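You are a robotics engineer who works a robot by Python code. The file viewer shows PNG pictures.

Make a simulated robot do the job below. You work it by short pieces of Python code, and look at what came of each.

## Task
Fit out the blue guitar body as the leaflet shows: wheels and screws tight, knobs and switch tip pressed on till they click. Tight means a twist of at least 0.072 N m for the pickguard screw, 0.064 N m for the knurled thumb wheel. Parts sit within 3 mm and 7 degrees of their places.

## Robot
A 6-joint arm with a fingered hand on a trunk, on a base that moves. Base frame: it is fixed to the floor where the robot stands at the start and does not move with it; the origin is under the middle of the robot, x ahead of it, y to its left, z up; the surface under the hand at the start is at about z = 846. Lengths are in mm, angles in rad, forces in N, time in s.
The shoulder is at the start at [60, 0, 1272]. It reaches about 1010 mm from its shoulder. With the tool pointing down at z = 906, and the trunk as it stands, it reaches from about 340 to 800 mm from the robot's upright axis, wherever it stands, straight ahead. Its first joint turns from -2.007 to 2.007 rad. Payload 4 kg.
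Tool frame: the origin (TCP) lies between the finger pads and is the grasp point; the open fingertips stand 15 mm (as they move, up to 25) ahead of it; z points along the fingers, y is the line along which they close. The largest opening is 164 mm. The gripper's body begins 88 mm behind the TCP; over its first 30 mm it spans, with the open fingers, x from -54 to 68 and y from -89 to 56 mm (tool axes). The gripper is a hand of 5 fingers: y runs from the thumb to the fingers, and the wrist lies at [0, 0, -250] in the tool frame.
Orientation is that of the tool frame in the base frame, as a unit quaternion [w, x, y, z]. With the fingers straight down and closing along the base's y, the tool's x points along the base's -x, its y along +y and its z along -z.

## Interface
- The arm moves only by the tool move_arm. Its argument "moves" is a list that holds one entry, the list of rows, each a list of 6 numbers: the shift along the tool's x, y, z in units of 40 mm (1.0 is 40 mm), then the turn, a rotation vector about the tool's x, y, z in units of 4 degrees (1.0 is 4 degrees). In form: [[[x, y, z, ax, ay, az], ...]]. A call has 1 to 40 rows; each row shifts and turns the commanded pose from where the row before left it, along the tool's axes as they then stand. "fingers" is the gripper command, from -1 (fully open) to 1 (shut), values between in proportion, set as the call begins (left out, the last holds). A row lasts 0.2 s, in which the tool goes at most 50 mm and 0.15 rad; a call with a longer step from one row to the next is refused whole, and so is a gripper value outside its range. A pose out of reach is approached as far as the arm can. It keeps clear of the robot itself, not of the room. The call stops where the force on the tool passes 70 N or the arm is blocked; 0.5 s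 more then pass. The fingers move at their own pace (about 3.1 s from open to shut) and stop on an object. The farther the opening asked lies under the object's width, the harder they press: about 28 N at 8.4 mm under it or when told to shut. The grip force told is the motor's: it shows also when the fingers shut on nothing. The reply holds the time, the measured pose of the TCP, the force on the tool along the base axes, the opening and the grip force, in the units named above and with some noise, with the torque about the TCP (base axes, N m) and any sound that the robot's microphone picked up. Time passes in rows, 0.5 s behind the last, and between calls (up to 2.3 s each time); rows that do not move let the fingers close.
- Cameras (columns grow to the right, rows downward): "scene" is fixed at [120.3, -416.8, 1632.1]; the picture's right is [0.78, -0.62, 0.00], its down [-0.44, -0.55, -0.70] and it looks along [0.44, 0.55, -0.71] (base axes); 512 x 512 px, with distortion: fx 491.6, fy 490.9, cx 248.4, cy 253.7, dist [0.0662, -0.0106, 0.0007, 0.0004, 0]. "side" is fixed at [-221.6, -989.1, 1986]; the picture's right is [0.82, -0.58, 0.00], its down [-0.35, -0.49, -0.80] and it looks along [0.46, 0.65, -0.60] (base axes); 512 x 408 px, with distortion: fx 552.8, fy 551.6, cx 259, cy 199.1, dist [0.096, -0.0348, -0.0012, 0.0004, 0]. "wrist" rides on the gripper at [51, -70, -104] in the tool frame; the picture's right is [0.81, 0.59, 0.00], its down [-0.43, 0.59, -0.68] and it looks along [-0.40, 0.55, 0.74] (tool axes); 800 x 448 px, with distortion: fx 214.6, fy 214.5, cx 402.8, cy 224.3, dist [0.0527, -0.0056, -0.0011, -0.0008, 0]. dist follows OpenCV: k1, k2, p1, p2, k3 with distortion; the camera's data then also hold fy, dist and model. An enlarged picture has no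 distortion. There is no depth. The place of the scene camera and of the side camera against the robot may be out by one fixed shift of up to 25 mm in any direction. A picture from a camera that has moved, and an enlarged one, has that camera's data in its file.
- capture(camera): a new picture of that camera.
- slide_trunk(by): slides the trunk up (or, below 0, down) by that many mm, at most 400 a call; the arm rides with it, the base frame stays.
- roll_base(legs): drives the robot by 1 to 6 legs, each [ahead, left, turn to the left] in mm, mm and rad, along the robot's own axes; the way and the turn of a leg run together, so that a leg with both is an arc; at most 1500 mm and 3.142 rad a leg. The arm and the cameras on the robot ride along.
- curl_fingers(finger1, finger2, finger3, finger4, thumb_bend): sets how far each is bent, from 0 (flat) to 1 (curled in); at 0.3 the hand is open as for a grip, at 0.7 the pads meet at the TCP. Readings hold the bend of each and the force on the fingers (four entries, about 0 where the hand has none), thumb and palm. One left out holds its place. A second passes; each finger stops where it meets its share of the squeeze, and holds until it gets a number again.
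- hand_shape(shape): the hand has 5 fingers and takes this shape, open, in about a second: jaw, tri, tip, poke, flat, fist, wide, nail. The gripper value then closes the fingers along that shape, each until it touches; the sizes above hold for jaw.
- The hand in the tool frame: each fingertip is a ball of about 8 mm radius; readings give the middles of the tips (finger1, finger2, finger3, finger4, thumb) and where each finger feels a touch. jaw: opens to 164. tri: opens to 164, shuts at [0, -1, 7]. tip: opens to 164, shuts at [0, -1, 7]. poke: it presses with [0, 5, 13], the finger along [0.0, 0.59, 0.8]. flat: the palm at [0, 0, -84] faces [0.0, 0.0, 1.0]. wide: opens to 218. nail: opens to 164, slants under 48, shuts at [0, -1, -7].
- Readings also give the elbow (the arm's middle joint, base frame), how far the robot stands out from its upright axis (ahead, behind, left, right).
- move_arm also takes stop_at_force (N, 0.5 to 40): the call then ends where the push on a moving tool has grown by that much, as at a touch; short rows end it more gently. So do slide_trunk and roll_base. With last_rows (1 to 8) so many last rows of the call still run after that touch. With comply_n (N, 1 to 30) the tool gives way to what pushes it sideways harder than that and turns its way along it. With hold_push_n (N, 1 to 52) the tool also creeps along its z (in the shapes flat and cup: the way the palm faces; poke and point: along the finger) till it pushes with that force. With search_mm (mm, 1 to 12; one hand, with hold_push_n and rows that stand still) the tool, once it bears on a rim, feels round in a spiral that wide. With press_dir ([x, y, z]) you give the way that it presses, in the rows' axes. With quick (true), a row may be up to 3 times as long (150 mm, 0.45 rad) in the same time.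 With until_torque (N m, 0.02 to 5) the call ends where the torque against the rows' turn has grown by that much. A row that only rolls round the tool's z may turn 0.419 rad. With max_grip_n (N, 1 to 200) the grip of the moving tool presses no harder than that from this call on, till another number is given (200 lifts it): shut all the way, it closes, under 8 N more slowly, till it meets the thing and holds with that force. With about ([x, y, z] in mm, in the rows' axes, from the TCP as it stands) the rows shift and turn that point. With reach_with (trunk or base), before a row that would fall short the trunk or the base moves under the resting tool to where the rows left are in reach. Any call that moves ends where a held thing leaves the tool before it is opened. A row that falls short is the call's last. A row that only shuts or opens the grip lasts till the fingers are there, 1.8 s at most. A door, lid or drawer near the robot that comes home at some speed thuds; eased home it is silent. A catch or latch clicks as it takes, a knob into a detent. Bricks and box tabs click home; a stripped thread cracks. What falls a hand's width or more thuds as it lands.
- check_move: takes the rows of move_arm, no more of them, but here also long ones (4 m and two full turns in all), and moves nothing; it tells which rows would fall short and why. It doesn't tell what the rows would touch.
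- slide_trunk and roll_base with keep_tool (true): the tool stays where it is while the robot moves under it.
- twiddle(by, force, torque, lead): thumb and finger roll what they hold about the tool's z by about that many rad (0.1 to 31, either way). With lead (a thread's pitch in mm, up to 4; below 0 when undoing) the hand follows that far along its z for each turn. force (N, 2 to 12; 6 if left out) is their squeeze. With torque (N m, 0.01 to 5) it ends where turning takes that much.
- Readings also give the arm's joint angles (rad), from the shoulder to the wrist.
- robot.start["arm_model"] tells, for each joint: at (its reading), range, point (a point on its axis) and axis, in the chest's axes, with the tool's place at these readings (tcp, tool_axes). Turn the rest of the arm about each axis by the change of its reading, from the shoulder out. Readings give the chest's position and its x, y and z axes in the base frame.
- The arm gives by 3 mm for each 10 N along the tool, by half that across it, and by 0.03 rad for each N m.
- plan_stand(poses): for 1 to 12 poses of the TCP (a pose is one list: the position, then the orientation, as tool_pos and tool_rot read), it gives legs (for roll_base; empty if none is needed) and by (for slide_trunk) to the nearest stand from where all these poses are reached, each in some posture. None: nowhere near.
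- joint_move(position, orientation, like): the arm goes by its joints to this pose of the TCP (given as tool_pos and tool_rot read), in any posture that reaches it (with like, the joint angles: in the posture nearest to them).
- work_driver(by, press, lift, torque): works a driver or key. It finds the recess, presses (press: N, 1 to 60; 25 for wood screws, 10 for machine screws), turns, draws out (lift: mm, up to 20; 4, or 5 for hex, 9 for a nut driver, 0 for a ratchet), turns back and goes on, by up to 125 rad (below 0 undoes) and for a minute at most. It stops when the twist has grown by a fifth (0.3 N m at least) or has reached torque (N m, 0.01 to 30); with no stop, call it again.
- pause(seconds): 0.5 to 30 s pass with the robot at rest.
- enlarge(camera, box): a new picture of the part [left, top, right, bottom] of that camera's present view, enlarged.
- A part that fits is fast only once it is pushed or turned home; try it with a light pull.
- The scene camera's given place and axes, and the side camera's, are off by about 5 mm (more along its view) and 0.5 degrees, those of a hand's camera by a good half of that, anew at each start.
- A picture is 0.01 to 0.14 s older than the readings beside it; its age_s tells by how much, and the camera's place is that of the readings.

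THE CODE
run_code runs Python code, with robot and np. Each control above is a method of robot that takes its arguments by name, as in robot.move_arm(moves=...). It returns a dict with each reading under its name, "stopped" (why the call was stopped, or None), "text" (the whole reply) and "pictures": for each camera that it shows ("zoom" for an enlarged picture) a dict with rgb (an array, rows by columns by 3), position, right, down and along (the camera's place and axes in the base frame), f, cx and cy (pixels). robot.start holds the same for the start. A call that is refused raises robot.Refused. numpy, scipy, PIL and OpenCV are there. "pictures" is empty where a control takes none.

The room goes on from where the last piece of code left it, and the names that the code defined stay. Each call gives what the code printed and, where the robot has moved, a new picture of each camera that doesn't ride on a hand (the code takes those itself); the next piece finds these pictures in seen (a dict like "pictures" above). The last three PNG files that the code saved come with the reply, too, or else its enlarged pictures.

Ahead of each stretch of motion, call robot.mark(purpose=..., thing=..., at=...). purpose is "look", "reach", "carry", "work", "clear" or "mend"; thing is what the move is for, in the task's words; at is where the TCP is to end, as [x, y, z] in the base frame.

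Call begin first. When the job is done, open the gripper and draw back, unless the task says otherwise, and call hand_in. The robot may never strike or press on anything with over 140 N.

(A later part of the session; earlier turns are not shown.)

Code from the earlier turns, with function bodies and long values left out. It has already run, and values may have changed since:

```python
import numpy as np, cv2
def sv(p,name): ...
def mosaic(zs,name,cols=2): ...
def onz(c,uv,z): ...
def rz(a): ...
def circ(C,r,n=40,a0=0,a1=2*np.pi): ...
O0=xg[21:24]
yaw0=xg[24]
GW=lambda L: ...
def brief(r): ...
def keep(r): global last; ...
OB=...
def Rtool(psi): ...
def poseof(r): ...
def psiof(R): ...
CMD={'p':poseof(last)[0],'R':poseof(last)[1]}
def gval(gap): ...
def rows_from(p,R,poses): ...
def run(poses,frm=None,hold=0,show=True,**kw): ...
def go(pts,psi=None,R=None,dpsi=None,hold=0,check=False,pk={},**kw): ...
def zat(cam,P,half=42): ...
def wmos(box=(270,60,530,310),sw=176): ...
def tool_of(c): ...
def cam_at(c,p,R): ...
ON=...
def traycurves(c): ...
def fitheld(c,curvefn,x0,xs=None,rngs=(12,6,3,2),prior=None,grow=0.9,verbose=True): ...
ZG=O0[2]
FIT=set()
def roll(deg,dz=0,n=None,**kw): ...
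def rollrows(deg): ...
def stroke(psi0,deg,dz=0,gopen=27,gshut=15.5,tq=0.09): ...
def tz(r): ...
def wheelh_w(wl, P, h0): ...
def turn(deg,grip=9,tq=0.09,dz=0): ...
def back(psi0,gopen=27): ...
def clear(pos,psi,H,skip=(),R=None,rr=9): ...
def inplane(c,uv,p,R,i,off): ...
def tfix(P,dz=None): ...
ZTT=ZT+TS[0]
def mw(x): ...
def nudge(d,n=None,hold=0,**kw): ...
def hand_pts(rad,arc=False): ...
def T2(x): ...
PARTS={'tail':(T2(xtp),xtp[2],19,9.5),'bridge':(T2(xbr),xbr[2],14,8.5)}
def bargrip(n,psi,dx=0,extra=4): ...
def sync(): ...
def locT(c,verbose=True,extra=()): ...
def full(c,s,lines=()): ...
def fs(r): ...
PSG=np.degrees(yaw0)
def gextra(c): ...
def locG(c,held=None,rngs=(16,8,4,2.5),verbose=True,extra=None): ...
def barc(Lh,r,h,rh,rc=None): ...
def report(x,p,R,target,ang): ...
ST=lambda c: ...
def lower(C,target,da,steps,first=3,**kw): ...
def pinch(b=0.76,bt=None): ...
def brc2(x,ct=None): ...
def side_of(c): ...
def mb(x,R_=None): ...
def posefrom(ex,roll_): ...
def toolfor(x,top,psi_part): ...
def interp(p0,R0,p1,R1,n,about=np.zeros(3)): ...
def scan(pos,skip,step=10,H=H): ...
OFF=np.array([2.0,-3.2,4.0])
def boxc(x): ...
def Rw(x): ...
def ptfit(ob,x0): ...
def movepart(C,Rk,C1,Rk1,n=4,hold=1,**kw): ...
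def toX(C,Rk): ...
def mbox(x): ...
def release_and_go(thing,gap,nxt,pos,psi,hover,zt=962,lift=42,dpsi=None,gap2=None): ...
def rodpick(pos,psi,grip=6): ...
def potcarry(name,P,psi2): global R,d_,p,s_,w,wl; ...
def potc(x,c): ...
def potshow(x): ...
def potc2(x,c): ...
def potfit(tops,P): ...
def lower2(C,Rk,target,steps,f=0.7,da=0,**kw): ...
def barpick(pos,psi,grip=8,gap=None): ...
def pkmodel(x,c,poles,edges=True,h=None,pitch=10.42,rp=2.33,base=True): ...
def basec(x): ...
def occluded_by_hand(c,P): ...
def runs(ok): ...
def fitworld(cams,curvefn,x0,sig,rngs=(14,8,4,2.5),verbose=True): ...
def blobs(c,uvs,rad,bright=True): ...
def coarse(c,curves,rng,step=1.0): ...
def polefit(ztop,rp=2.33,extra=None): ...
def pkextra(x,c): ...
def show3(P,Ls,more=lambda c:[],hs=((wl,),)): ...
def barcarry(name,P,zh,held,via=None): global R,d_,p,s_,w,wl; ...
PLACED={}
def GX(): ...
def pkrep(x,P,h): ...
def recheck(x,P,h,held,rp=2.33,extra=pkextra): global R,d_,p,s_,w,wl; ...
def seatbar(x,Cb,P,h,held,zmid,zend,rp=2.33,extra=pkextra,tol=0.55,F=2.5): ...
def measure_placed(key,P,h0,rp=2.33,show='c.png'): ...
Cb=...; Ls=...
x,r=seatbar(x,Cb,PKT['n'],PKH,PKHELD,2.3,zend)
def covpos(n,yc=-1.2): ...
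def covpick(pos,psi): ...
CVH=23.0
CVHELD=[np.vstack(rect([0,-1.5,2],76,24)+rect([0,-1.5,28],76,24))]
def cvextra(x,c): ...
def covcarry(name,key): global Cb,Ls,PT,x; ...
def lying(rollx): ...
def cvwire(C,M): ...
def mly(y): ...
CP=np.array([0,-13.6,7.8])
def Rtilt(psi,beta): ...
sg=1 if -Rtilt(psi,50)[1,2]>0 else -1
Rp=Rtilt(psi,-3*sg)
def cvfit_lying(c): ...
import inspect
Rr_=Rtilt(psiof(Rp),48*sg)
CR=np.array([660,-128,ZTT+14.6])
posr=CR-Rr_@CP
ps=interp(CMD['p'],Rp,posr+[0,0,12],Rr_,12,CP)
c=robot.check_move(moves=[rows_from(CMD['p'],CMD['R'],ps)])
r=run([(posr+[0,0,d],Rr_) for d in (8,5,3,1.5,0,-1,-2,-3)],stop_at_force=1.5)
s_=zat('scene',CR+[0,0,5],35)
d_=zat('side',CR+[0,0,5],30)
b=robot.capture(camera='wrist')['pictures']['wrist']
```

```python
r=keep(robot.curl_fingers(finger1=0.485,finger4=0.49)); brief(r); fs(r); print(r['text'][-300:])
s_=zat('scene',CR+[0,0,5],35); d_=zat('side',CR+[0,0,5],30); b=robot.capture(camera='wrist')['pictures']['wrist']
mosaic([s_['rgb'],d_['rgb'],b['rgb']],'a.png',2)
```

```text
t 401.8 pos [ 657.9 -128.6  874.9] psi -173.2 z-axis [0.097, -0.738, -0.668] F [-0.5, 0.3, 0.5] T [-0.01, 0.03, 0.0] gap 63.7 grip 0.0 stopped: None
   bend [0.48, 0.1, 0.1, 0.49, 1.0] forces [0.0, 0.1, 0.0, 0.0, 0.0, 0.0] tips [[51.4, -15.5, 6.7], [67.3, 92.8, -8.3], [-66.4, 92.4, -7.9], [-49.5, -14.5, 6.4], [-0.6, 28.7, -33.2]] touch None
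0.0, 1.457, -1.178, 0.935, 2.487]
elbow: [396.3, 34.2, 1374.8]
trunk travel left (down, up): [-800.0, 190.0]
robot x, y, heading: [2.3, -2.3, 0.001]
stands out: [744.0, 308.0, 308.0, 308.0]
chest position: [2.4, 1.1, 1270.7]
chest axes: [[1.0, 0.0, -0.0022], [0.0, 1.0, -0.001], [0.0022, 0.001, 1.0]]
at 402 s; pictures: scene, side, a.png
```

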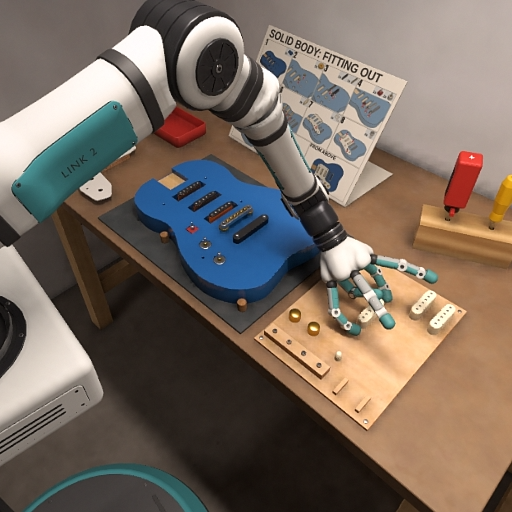

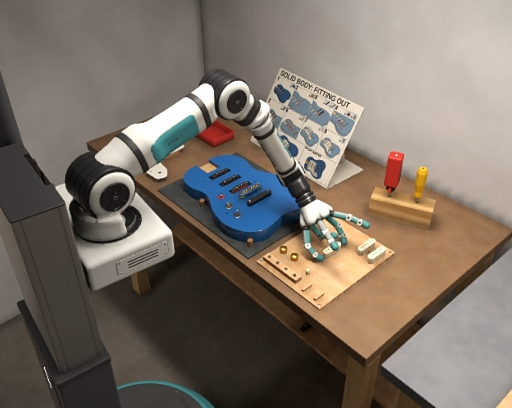

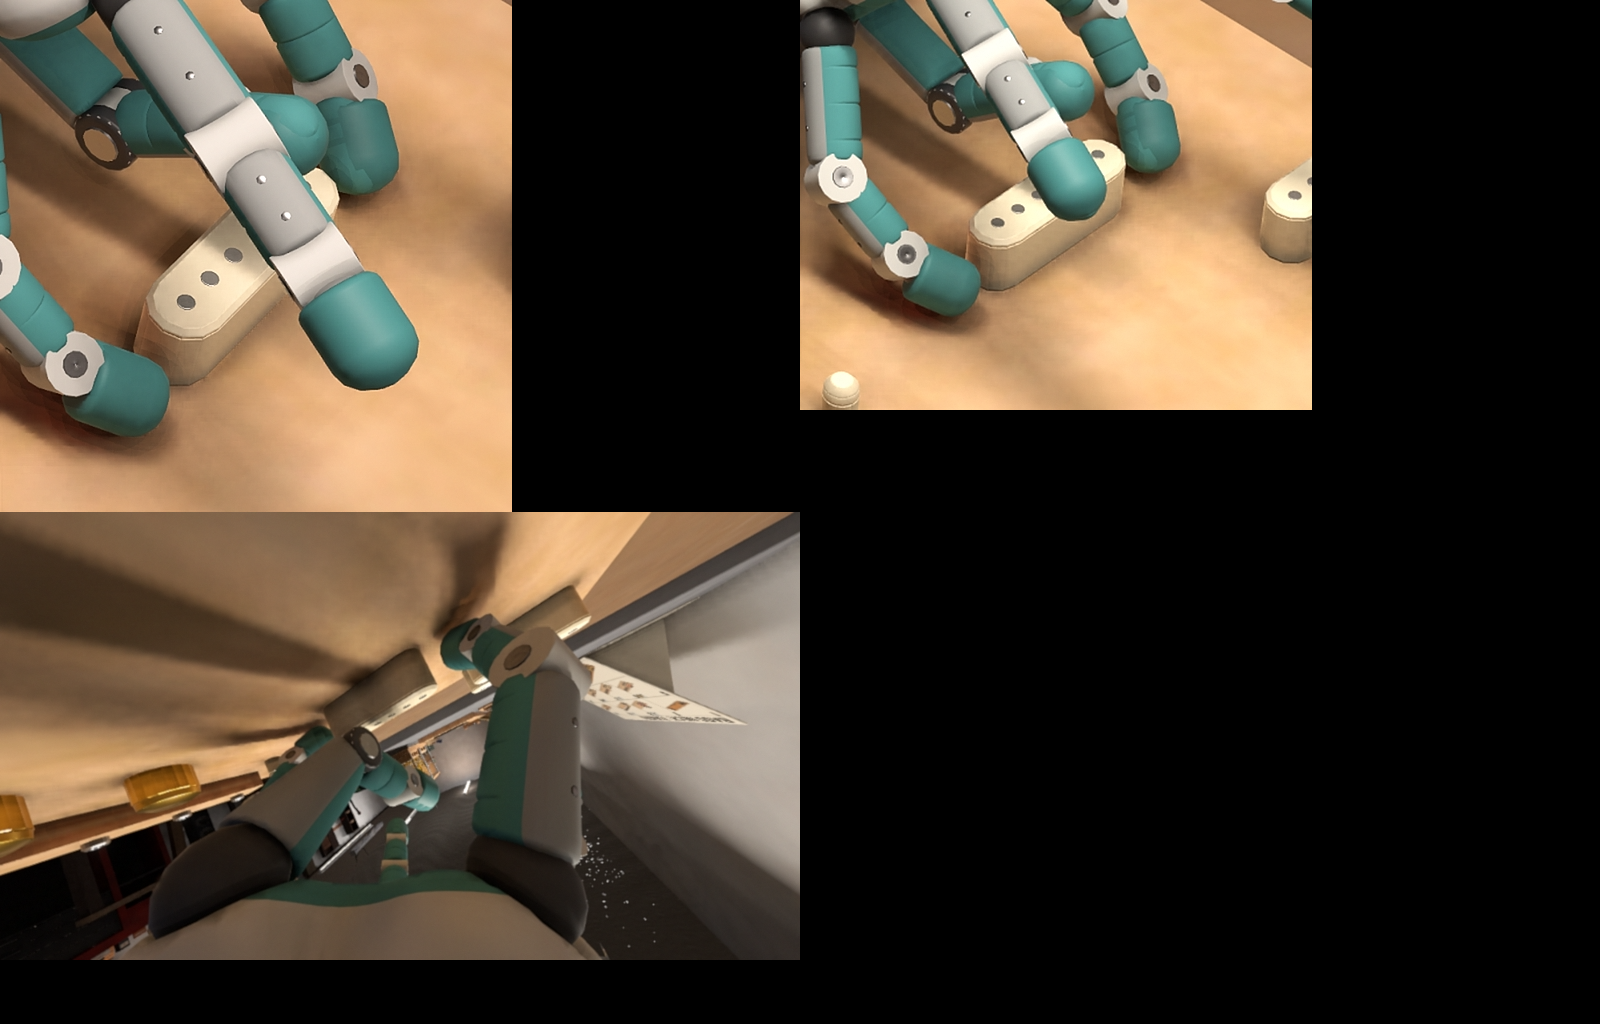

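```python
sync(); q=CMD['p'].copy(); Rq=CMD['R'].copy()
hov=np.array([659,-123,912.]); robot.mark(purpose='mend',thing='pickup cover',at=list(hov))
ps=[(q+[0,0,5],Rq),(q+[0,0,14],Rq)]+interp(q+[0,0,14],Rq,hov,Rtool(-173),9)
r=run(ps); fs(r)
r=run([],hold=3,fingers=gval(40)); fs(r)
w=wmos((250,30,550,330)); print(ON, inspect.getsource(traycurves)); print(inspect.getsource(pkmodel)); print(CVH,CVHELD if len(str(CVHELD))<300 else type(CVHELD))
sv(w,'a.png')
```

```text
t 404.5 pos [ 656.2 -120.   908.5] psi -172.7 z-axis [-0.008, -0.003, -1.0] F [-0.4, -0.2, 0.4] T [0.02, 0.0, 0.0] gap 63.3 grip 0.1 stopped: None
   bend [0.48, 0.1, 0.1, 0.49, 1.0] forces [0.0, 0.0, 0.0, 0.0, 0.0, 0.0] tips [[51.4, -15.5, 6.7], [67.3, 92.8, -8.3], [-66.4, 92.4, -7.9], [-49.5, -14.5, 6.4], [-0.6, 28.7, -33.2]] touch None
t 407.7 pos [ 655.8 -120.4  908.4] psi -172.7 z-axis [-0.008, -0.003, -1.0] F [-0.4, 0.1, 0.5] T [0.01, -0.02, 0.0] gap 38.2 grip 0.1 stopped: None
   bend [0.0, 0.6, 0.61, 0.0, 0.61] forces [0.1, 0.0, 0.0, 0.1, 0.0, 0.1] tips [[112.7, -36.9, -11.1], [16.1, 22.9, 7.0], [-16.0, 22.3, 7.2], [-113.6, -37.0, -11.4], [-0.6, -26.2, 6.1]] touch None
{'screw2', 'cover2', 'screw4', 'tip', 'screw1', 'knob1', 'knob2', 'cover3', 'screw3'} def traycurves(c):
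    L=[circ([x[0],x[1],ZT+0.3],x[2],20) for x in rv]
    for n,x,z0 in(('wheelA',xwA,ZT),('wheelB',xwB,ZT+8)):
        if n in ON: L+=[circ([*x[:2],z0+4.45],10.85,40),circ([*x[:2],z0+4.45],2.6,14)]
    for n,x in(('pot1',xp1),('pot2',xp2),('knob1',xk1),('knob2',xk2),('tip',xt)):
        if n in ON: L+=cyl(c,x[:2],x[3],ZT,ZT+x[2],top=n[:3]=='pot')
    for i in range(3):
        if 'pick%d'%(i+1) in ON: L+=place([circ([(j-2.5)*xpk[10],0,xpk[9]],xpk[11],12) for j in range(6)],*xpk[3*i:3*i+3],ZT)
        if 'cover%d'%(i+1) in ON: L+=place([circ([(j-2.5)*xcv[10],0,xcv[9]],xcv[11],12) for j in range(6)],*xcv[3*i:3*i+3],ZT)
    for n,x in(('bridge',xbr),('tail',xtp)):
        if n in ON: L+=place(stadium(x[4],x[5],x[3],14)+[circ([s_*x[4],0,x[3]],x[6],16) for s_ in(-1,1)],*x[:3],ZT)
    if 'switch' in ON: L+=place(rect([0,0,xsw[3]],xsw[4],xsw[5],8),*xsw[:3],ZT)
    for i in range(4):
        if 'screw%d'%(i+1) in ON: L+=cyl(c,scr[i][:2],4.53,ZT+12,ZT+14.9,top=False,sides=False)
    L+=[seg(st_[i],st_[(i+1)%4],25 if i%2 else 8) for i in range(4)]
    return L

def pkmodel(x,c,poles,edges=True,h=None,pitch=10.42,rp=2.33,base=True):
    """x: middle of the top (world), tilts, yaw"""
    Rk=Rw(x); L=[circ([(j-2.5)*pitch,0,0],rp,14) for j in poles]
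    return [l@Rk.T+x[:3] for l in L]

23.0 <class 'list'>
at 408 s; pictures: scene, side, a.png
```

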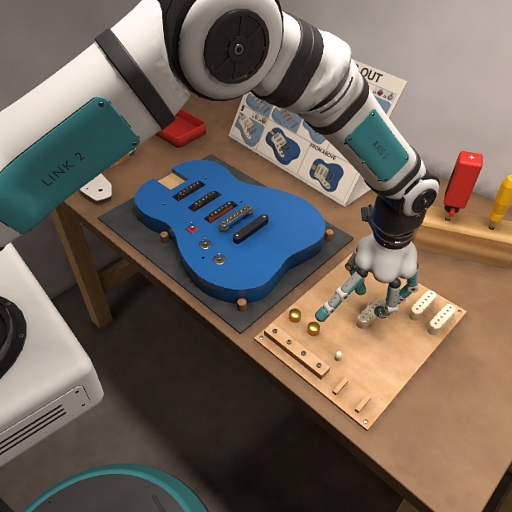

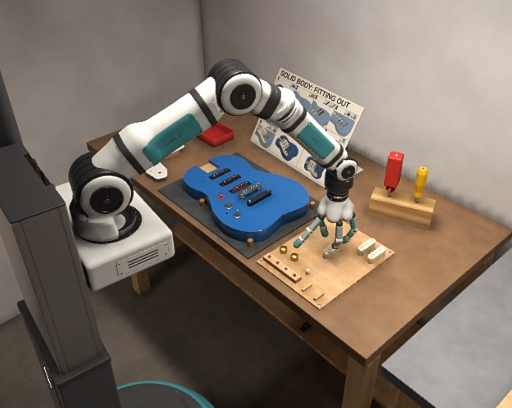

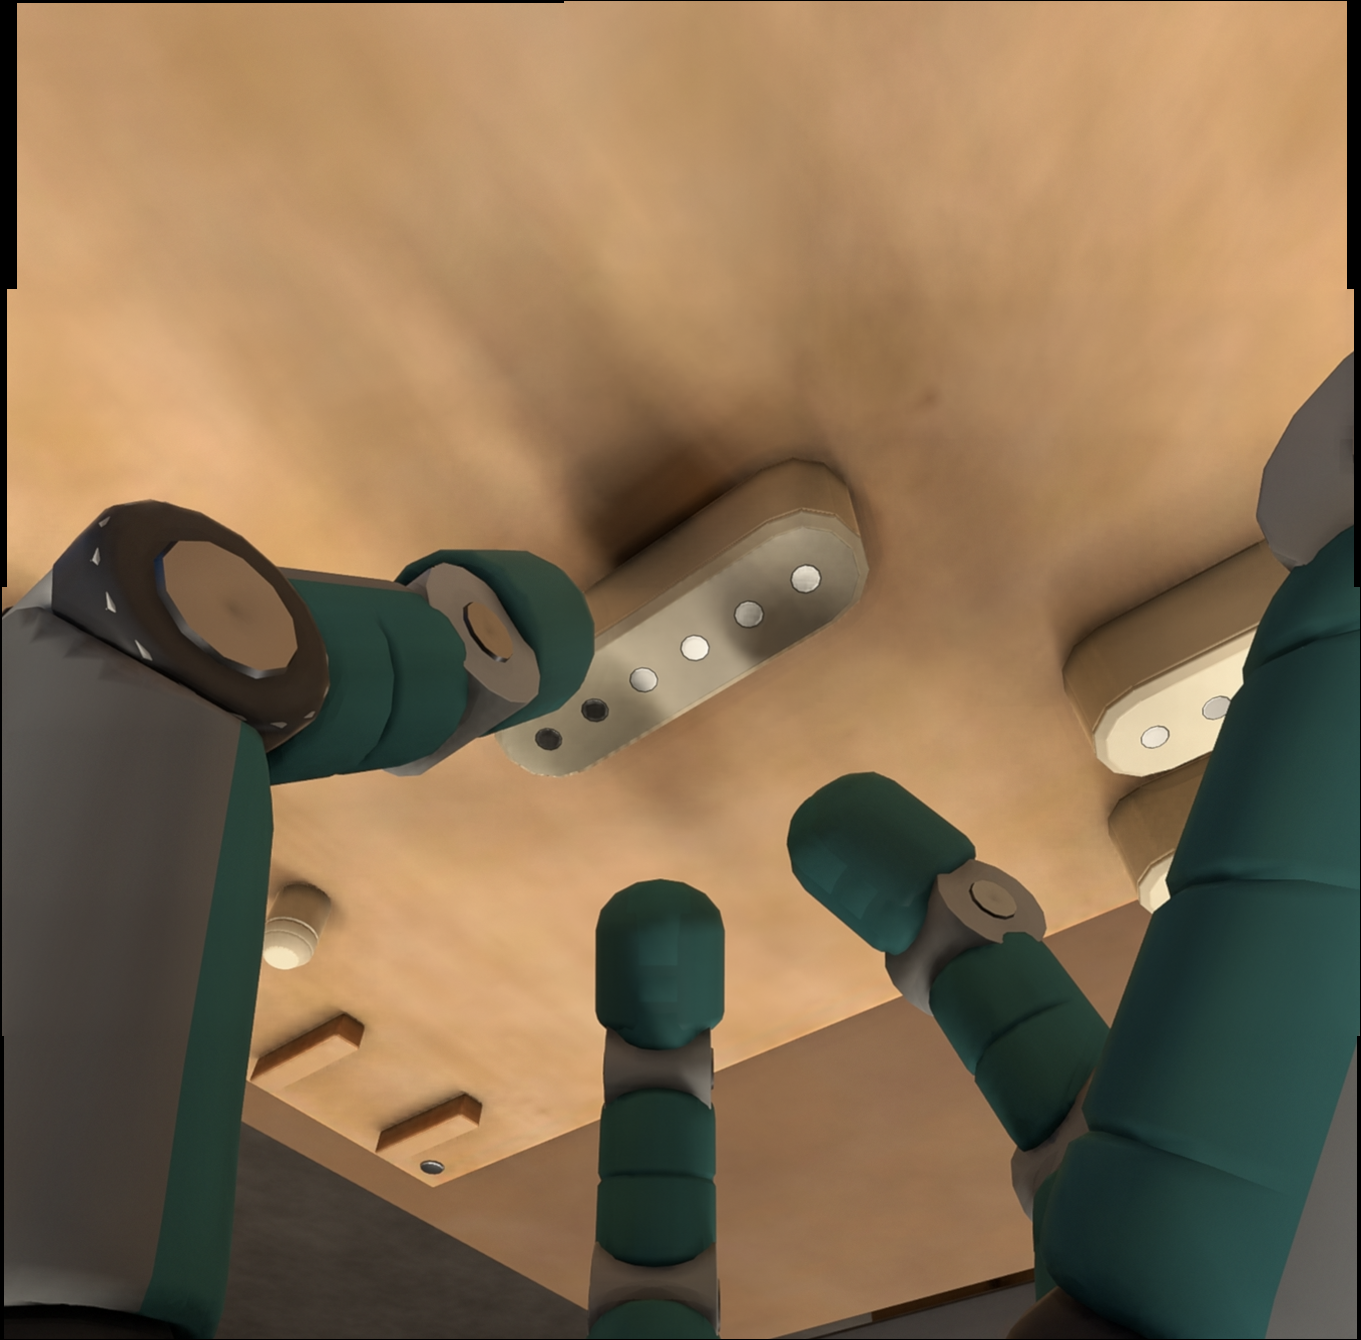

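```python
wl=locT(w); p,R=tool_of(wl)
pts=[(548,739),(595,709),(643,679),(695,647),(748,614),(806,578)]
Q=np.array([onz(wl,np.array(u,float),ZTT+23) for u in pts]); print(Q, np.linalg.norm(np.diff(Q,axis=0),axis=1))
c=Q.mean(0); d=Q[-1]-Q[0]; a=np.arctan2(d[1],d[0]); print(c,np.degrees(a), 'in tool',R.T@(c-p))
print(PARTS['cover1'],FIT)
```

```text
edgefit n 32 med|r| 0.64 inl 0.66
located [ 658.01 -124.35  912.37] psi -172.79 z-axis [-0.0076, -0.0018] shift [-0.38 -1.37  0.26] [-0.02  0.02 -0.1 ] minus reading [ 2.21 -3.95  3.97] minus cmd [-0.99 -1.35  0.37]
[[ 632.81 -127.27  874.2 ]
 [ 643.33 -125.9   874.2 ]
 [ 653.49 -124.68  874.2 ]
 [ 663.9  -123.5   874.2 ]
 [ 674.02 -122.3   874.2 ]
 [ 684.5  -121.07  874.2 ]] [10.61 10.23 10.48 10.18 10.56]
[ 658.68 -124.12  874.2 ] 6.832142335550597 in tool [ 0.99 -0.17 38.16]
(array([ 745.93, -133.29]), np.float64(0.11953750869164047), 20, 20) {'pkn', 'pkm', 'tail', 'bridge', 'sw', 'P1', 'pkb', 'P2'}
at 408 s; pictures: none, as the robot has not moved
```

```python
PARTS['cover1']=(c[:2].copy(),a,20,20)
def covpos(n,yc=-1.2):
    c,a,wd,h=PARTS[n]; psi=np.degrees(a)-180; return np.r_[c,ZTT+16.5+6.5]-Rtool(psi)@[0,yc,0],psi
def covpick(pos,psi):
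    CMD['p']=p.copy()
    r=go([pos+[0,0,16],pos],psi,stop_at_force=2.5,pk=dict(v=8,blend=5,vend=2.5))
    if r['stopped']: fs(r); return r
    r=run([],hold=5,fingers=1,max_grip_n=9); fs(r); return r
pos,psi=covpos('cover1'); print(pos,psi,clear(pos,psi,hand_pts(27,arc=True)))
robot.mark(purpose='reach',thing='pickup cover',at=list(pos))
r=covpick(pos,psi)
w=wmos((250,30,550,330)); sv(w,'a.png')
```

```text
[ 658.82 -125.31  874.2 ] -173.1678576644494 [(27.3, 'cover2'), (5.4, 'knob2')]
t 409.6 pos [ 657.2 -121.   870.4] psi -172.7 z-axis [-0.008, -0.003, -1.0] F [-0.1, -0.5, 1.4] T [0.01, 0.02, 0.02] gap 38.6 grip 0.1 stopped: None
t 411.6 pos [ 657.4 -121.5  870.6] psi -172.7 z-axis [-0.008, -0.003, -1.0] F [-0.3, 1.1, 1.3] T [-0.02, -0.01, -0.01] gap 18.4 grip 8.8 stopped: None
   bend [0.21, 0.65, 0.66, 0.21, 0.66] forces [0.1, 5.1, 3.2, 0.0, 8.4, 0.0] tips [[96.0, -30.8, 1.2], [9.7, 15.2, 7.4], [-9.9, 13.1, 6.0], [-96.0, -30.9, 2.0], [0.0, -15.0, 7.0]] touch [None, [9.5, 8.6, 7.1], [-9.6, 9.0, 6.0], None, [0.6, -11.1, 6.1]]
at 412 s; pictures: scene, side, a.png
```

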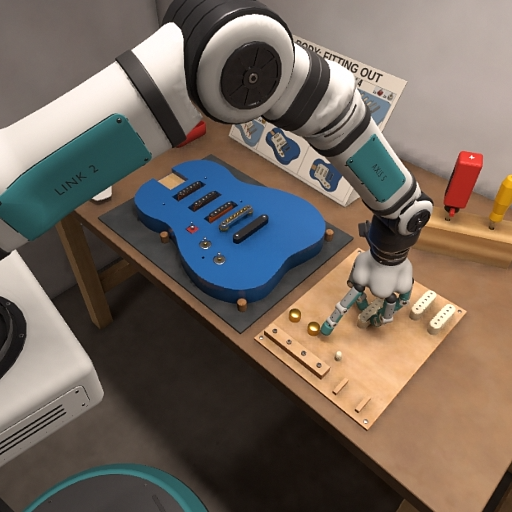

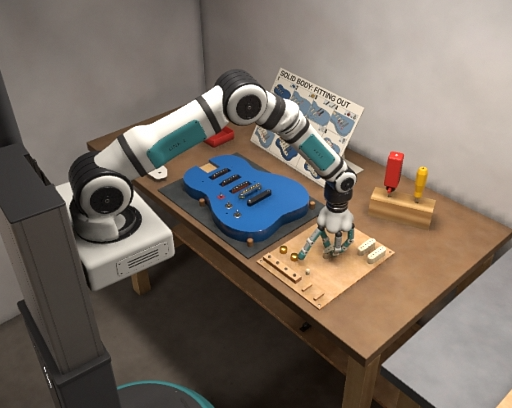

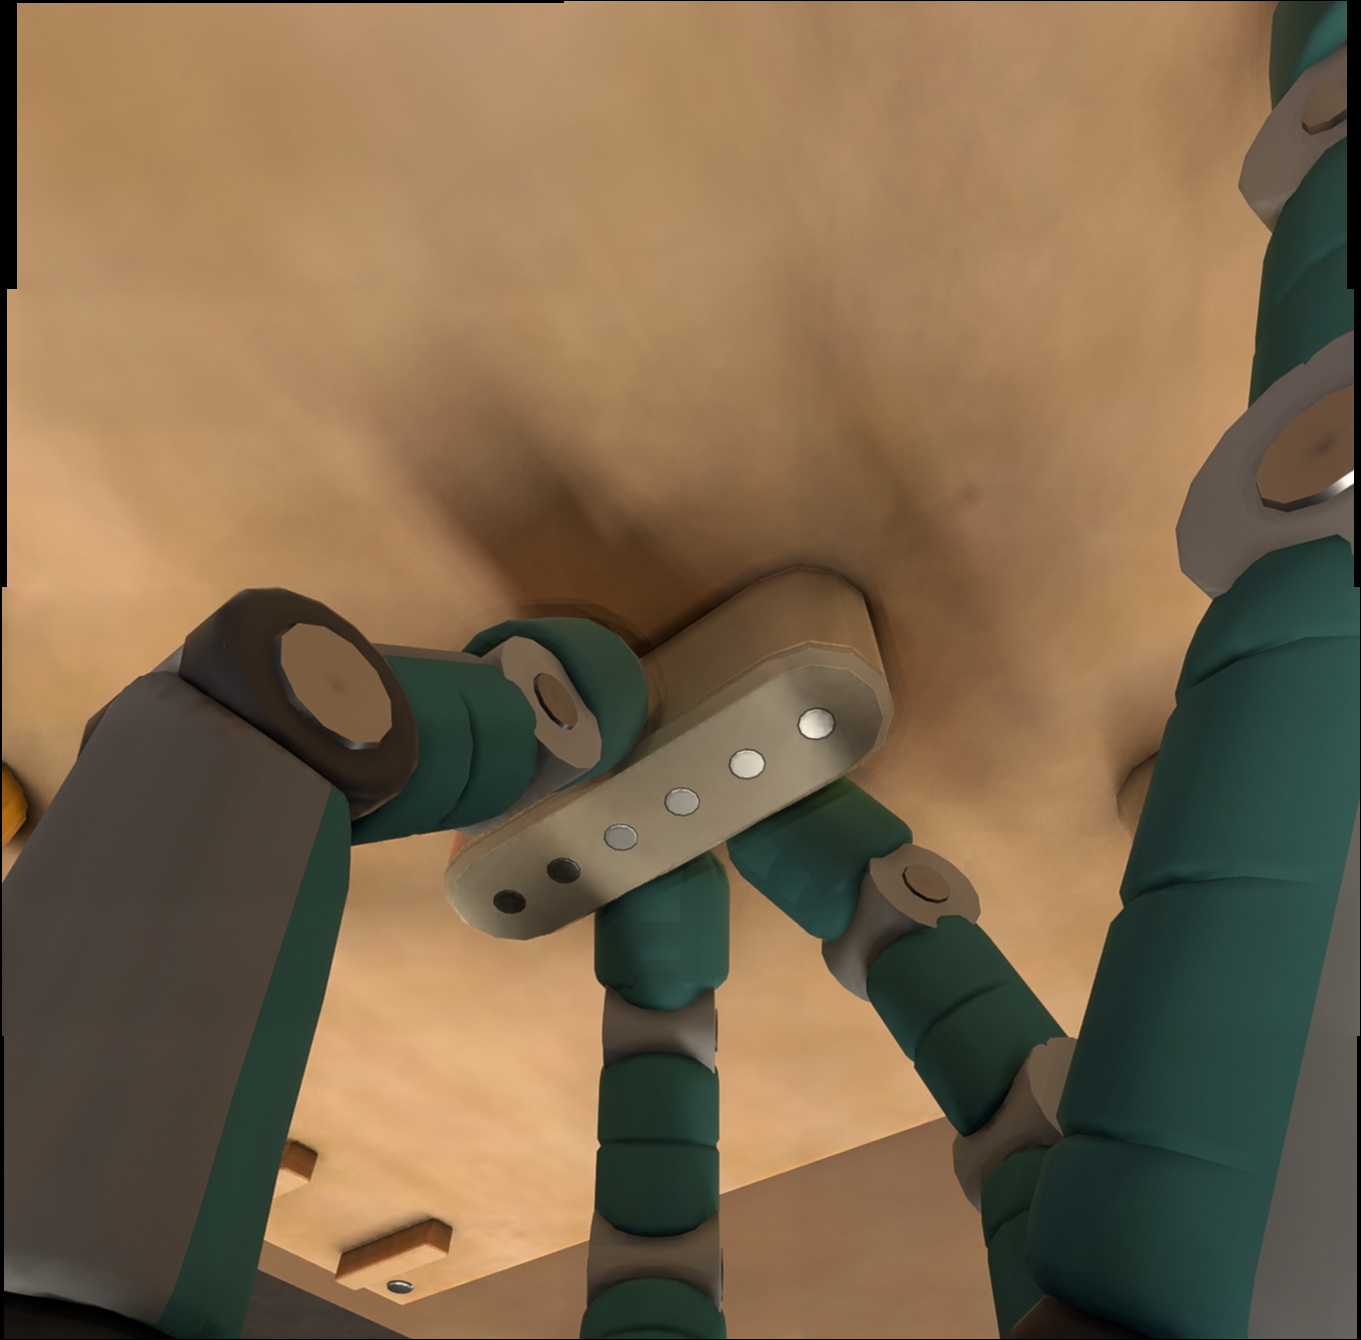

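```python
PT=np.r_[PLACED['n'][0][:2],ZG]; tg=PT-Rtool(PSG-180)@[0,-1.2,0]
robot.mark(purpose='carry',thing='pickup cover',at=[*tg[:2],ZG+15])
q=CMD['p'].copy(); w0=w
r=go([q+[0,0,30]],pk=dict(v=14,vend=10)); fs(r)
w=wmos((330,120,470,260)); 
def polesin(c,z0=0):
    ct=cam_at(c,np.zeros(3),np.eye(3)); f=lambda x,ct:[ (l@rz(x[3]).T+x[:3]) for l in [circ([(j-2.5)*10.42,0,0],2.26,14) for j in range(6)]]
    x,ct,Ls=fitheld(c,f,[1,-1.2,z0,0],xs=[1,1,1,.02],rngs=(14,8,4,2)); return x
print(polesin(w0),polesin(w)); sv(w,'a.png')
```

```text
t 412.7 pos [ 656.1 -120.6  901. ] psi -173.3 z-axis [-0.004, -0.004, -1.0] F [-0.1, 0.4, -0.7] T [0.03, 0.0, -0.02] gap 19.1 grip 9.1 stopped: None
   bend [0.28, 0.65, 0.66, 0.22, 0.66] forces [0.0, 5.5, 3.6, 0.1, 9.1, 0.0] tips [[87.8, -29.1, 4.9], [11.1, 15.8, 5.7], [-9.9, 13.1, 6.0], [-94.6, -31.2, 3.3], [0.0, -15.0, 7.0]] touch [None, [10.1, 8.0, 7.0], [-10.1, 9.9, 6.2], None, [0.7, -10.4, 6.5]]
edgefit n 71 med|r| 0.62 inl 0.75
edgefit n 72 med|r| 0.68 inl 0.72
[-0.96 -0.39 -0.38 -0.01] [-1.33 -0.03  0.41 -0.01]
at 413 s; pictures: scene, side, a.png
```

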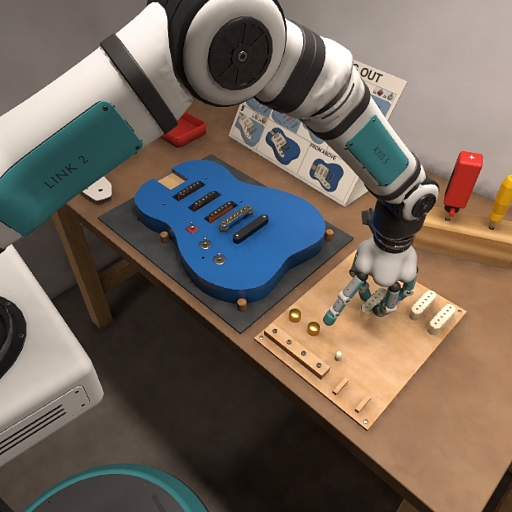

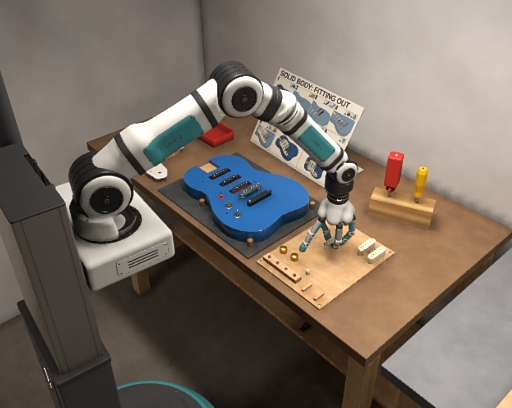

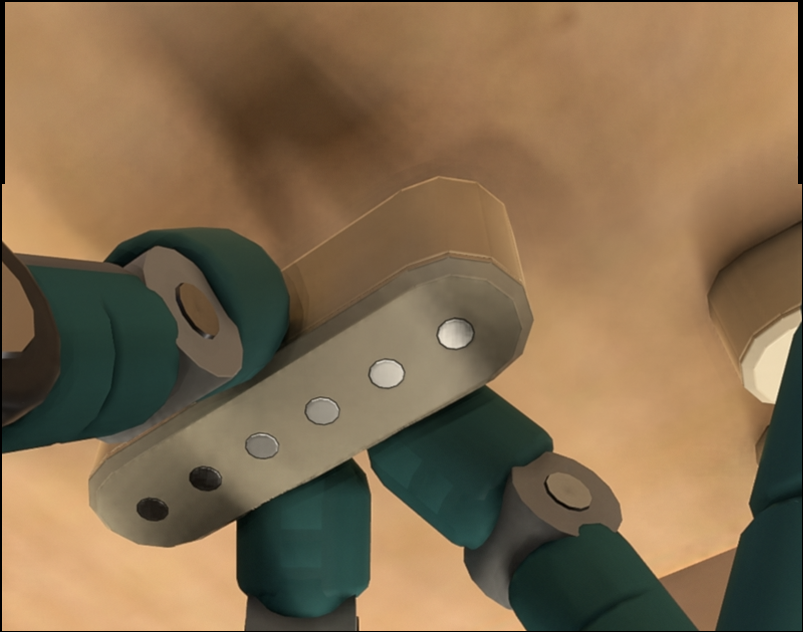

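```python
print(CVHELD[0][:5] if hasattr(CVHELD[0],'shape') else CVHELD[0], len(CVHELD))
def barcarry(name,P,zh,held,via=None):
    global w,wl,p,R,s_,d_
    tg=P-Rtool(PSG-180)@[0,-1.0,0]; robot.mark(purpose='carry',thing=name,at=[*tg[:2],ZG+15]); q=CMD['p'].copy()
    r=go([[q[0],q[1],958],[tg[0]+4,tg[1]-12,964],[*tg[:2],zh]],PSG-180,hold=2,pk=dict(blend=38,turn=(0.15,0.85),acc=7,v=34)); fs(r); print(r.get('mean force'))
    if r['stopped']: raise Exception(r['stopped'])
    w=wmos((250,30,550,330)); wl=locG(w,held=held,extra=GX()); p,R=tool_of(wl); s_=zat('scene',P+[0,0,15]); d_=zat('side',P+[0,0,15])
def covcarry(name,key):
    global x,Ls,Cb,PT
    PT=np.r_[PLACED[key][0][:2],ZG]; barcarry(name,PT,ZG+41,CVHELD)
    x,Ls=polefit(0.5,rp=2.26,extra=cvextra); Cb=pkrep(x,PT,CVH); show3(x[:3]-[0,0,14],Ls,lambda c:wl['V'] if c is wl else [])
CVHELD=[np.r_[np.asarray(h_),np.asarray(h_)-[0,0,3.5]] for h_ in CVHELD]
covcarry('pickup cover','n')
```

```text
[[-31.92 -13.5    2.  ]
 [-26.12 -13.5    2.  ]
 [-20.31 -13.5    2.  ]
 [-14.51 -13.5    2.  ]
 [ -8.71 -13.5    2.  ]] 1
t 417.4 pos [579.5 372.  930.3] psi -172.8 z-axis [-0.004, -0.002, -1.0] F [0.2, -0.5, 0.1] T [0.01, 0.02, 0.01] gap 18.1 grip 8.7 stopped: None
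   bend [0.28, 0.65, 0.66, 0.22, 0.66] forces [0.0, 6.1, 3.3, 0.0, 9.4, 0.0] tips [[87.8, -29.1, 4.9], [11.2, 14.8, 6.9], [-9.9, 13.1, 6.0], [-94.6, -31.2, 3.3], [0.3, -16.7, 7.4]] touch [None, [10.7, 7.5, 6.8], [-9.9, 8.9, 5.7], None, [0.4, -11.3, 6.6]]
[0.15, 0.22, -0.31]
edgefit n 77 med|r| 0.86 inl 0.62
located [582.75 369.59 934.49] psi -172.82 z-axis [-0.0047, -0.0017] shift [1.2  0.2  0.61] [-0.03  0.01 -0.06] minus reading [ 3.25 -2.41  4.19] minus cmd [ 1.84  2.8  -0.29]
edgefit n 215 med|r| 0.36 inl 0.81
top [581.84 370.28 934.71] in tool [-0.82 -0.8  -0.22] tilt [-0.14 -0.4 ] yaw err 2.56 bottom err (u,v,h) [ 1.49  2.27 17.94]
at 417 s; pictures: scene, side, a.png
```

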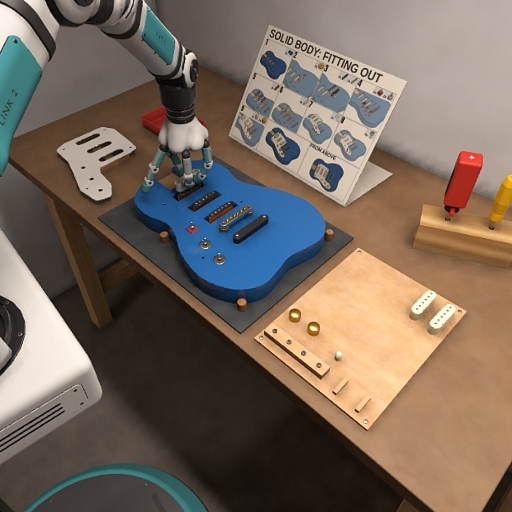

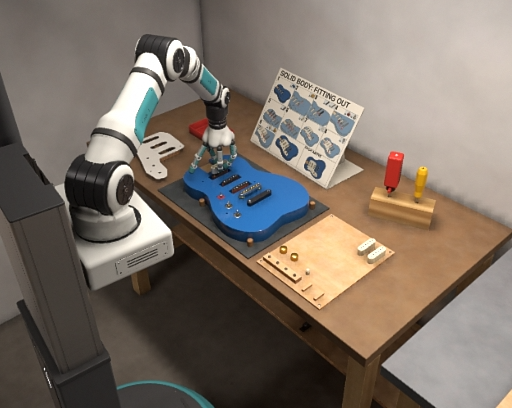

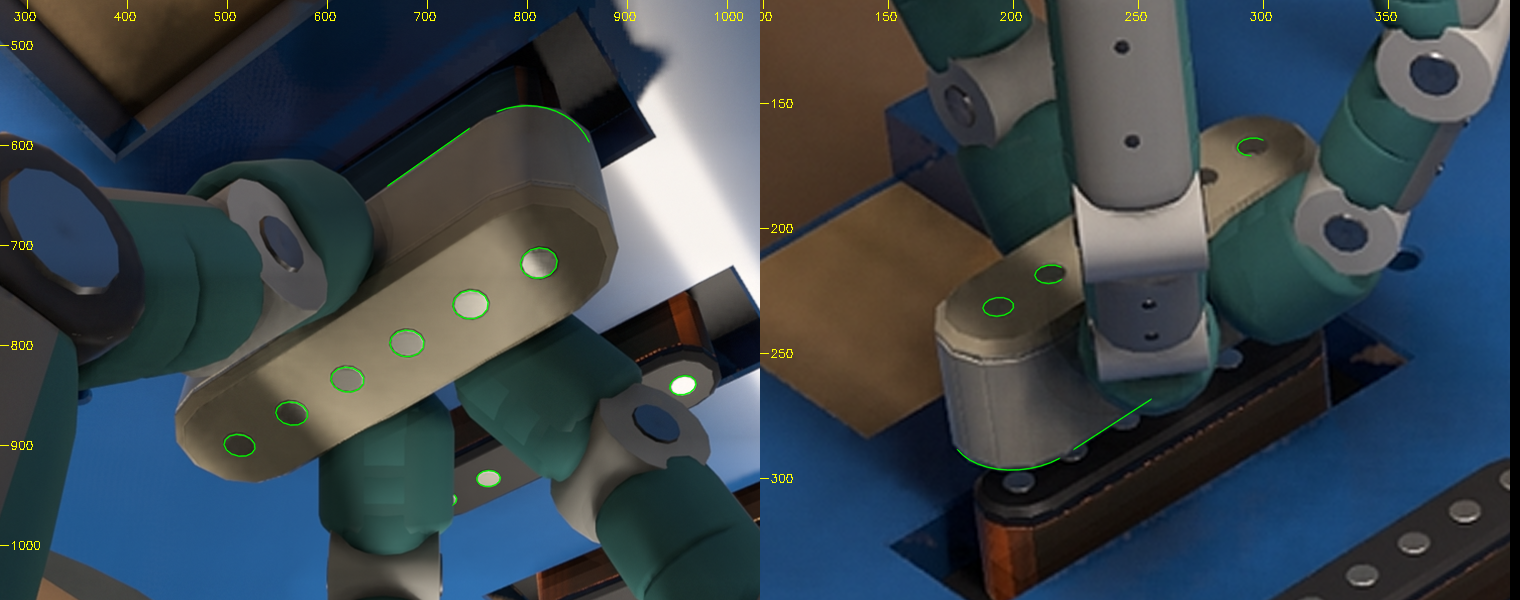

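```python
print({k:((v[0][:3]-GW if False else v[0][:3]),np.degrees(v[0][3:5]),np.degrees(v[0][5]-yaw0)) for k,v in PLACED.items()})
def seatcov(key,zmid=12.0,zend=-7.0,F=2.5,first=True):
    global x,Ls,Cb
    ya=PLACED[key][0][5]
    if first:
        d=Cb[2]-ZG-zmid
        r=lower2(Cb,Rw(x),PT,[d*0.35,d*0.75,d],f=0.8,da=-np.degrees(x[5]-ya))
        x,Ls,Cb=recheck(x,PT,CVH,CVHELD,2.26,cvextra); show3(x[:3]-[0,0,12],Ls,lambda c:wl['V'] if c is wl else [])
    e=(Cb-PT)@rz(yaw0)
    if max(abs(e[:2]))>1.5: return None
    tot=Cb[2]-ZG-zend; st=[s__ for s__ in(0.5,1.5,3,4.5,6.5,9,11.5,14,16.5,19.5,22) if s__<tot-1.5]+[tot-1,tot]
    r=lower2(Cb,Rw(x),PT,st,f=0,da=-np.degrees(x[5]-ya),stop_at_force=F); fs(r); print('went down',p[2]-(poseof(r)[0][2]+OFF[2]),'of',tot); return r
robot.mark(purpose='carry',thing='pickup cover',at=[*PT[:2],ZG+15.7])
r=seatcov('n')
s2=zat('scene',PT+[0,0,10],22); w2=wmos((330,120,470,260)); mosaic([s2,w2],'b.png')
```

```text
{'b': (array([592.97, 260.93, 903.54]), array([0.79, 0.1 ]), np.float64(0.012209195232526289)), 'm': (array([587.27, 314.08, 903.39]), array([0.78, 0.06]), np.float64(0.4615438718865982)), 'n': (array([580.79, 367.78, 903.06]), array([ 0.62, -0.04]), np.float64(-0.00430463750837628))}
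t 418.4 pos [578.6 370.5 924.7] psi -175.6 z-axis [-0.012, -0.0, -1.0] F [0.5, -0.3, -0.9] T [0.0, 0.0, 0.0] gap 19.1 grip 9.0 stopped: None
edgefit n 81 med|r| 0.62 inl 0.70
located [581.69 367.04 928.88] psi -175.55 z-axis [-0.0113, -0.0005] shift [ 1.01 -0.08 -0.08] [-0.    0.    0.03] minus reading [ 3.09 -3.46  4.18] minus cmd [ 0.04 -0.02  0.34]
edgefit n 203 med|r| 0.45 inl 0.82
top [580.82 367.84 929.28] in tool [-0.81 -0.86 -0.39] tilt [-0.52  0.52] yaw err -0.37 bottom err (u,v,h) [-0.2  -0.13 12.51]
t 421.2 pos [579.  369.2 905.8] psi -175.5 z-axis [-0.012, -0.0, -1.0] F [-0.2, 0.2, 1.1] T [-0.02, 0.01, 0.01] gap 20.0 grip 9.3 stopped: stopped in row 11: the force on the tool changed by as much as was asked; the commanded pose now lies on the row's line, as far along as the tool got
   bend [0.28, 0.65, 0.66, 0.22, 0.65] forces [0.0, 7.5, 2.9, 0.0, 10.5, 0.1] tips [[87.8, -29.1, 4.9], [11.7, 13.8, 6.1], [-10.9, 13.6, 6.2], [-94.6, -31.2, 3.3], [-0.1, -16.8, 6.5]] touch [None, [11.2, 8.7, 6.9], [-10.9, 9.2, 5.5], None, [-0.1, -11.8, 7.1]]
went down 19.08044500757717 of 19.510719678616056
at 421 s; pictures: scene, side, a.png, b.png
```

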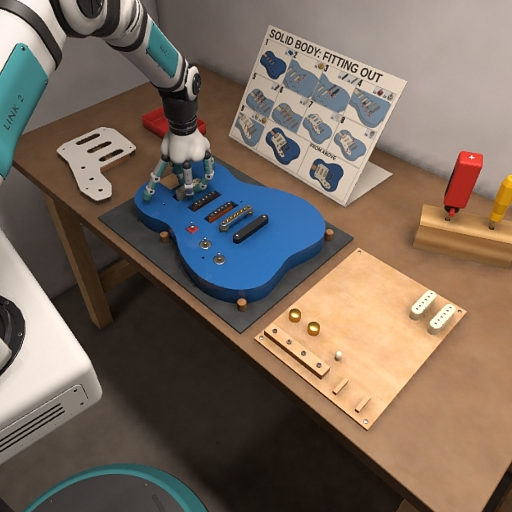

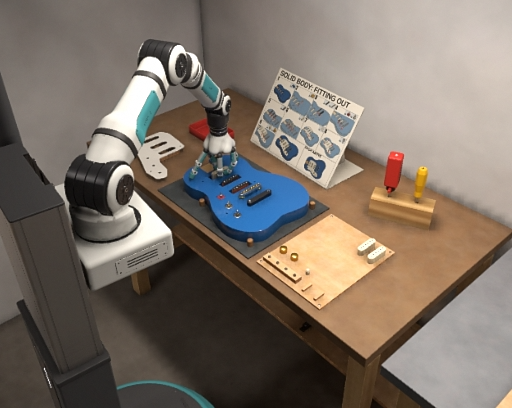

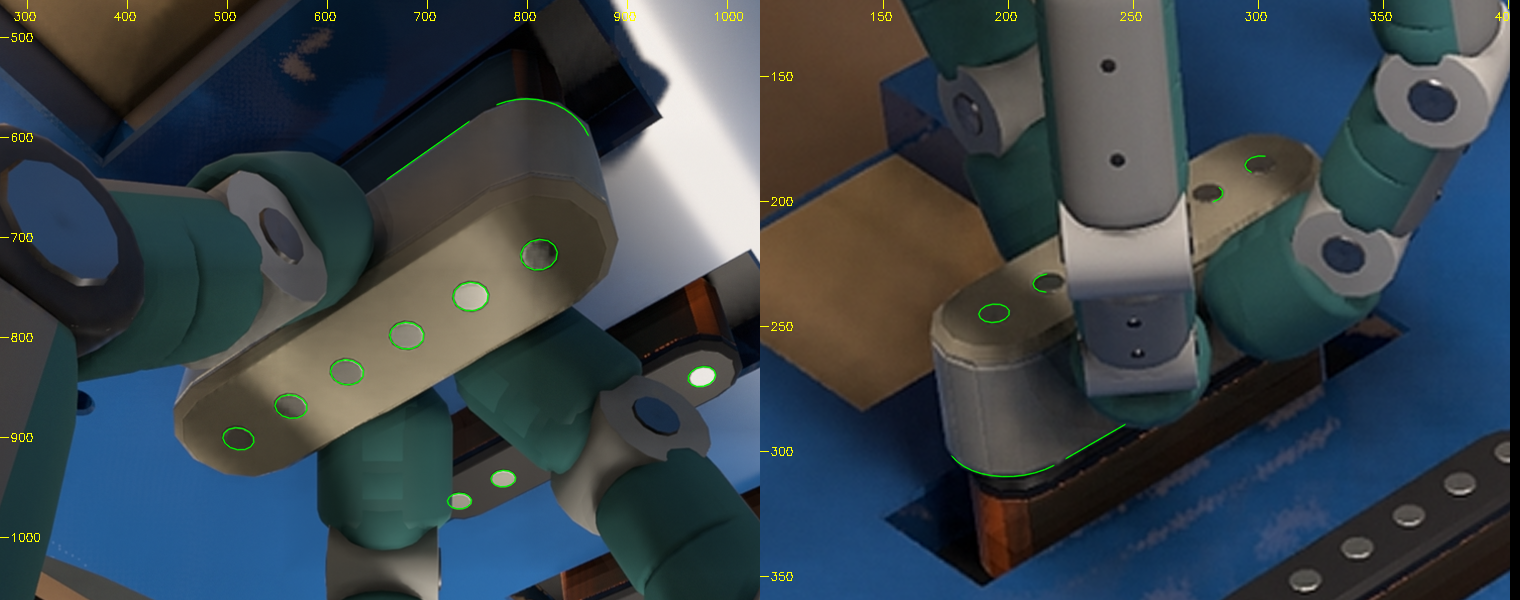

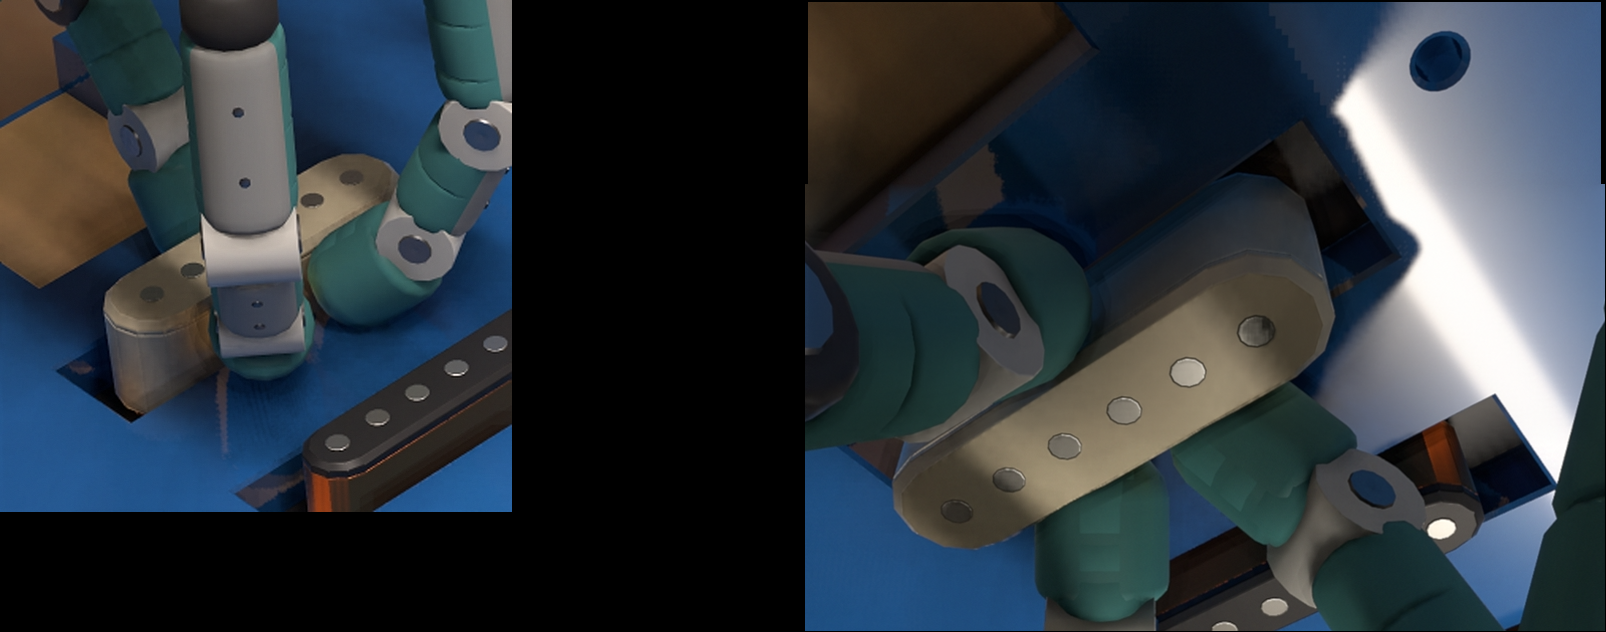

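```python
FIT.add('cvn')
pos,psi=covpos('cover2'); pos[2]+=0.5
r=release_and_go('pickup cover',29.8,'second pickup cover',pos,psi,pos[2]+22,dpsi=None); fs(r)
w=wmos((250,30,550,330)); wl=locT(w); p,R=tool_of(wl)
s2=zat('scene',PT+[0,0,10],22); d2=zat('side',PT+[0,0,10],22); mosaic([s2,d2],'b.png'); sv(w,'a.png')
```

```text
released [0.0, 0.3, 0.0, 0.0, 0.3, 0.0] 30.7
t 427.1 pos [ 749.9 -169.9  892.1] psi -172.9 z-axis [0.003, 0.008, -1.0] F [0.6, 0.2, 1.0] T [0.0, -0.03, -0.01] gap 31.6 grip 0.0 stopped: None
   bend [0.0, 0.63, 0.63, 0.0, 0.62] forces [0.1, 0.0, 0.0, 0.0, 0.0, 0.0] tips [[113.7, -36.8, -10.9], [13.2, 17.7, 5.8], [-12.5, 18.4, 7.1], [-112.1, -36.1, -11.6], [-0.2, -23.4, 6.2]] touch None
edgefit n 100 med|r| 0.60 inl 0.69
located [ 751.53 -172.77  896.68] psi -172.63 z-axis [0.0021, 0.0076] shift [-0.74 -0.05  0.6 ] [0.01 0.01 0.15] minus reading [ 1.63 -2.87  4.58] minus cmd [ 0.69  1.37 -0.02]
at 427 s; pictures: scene, side, b.png, a.png
```

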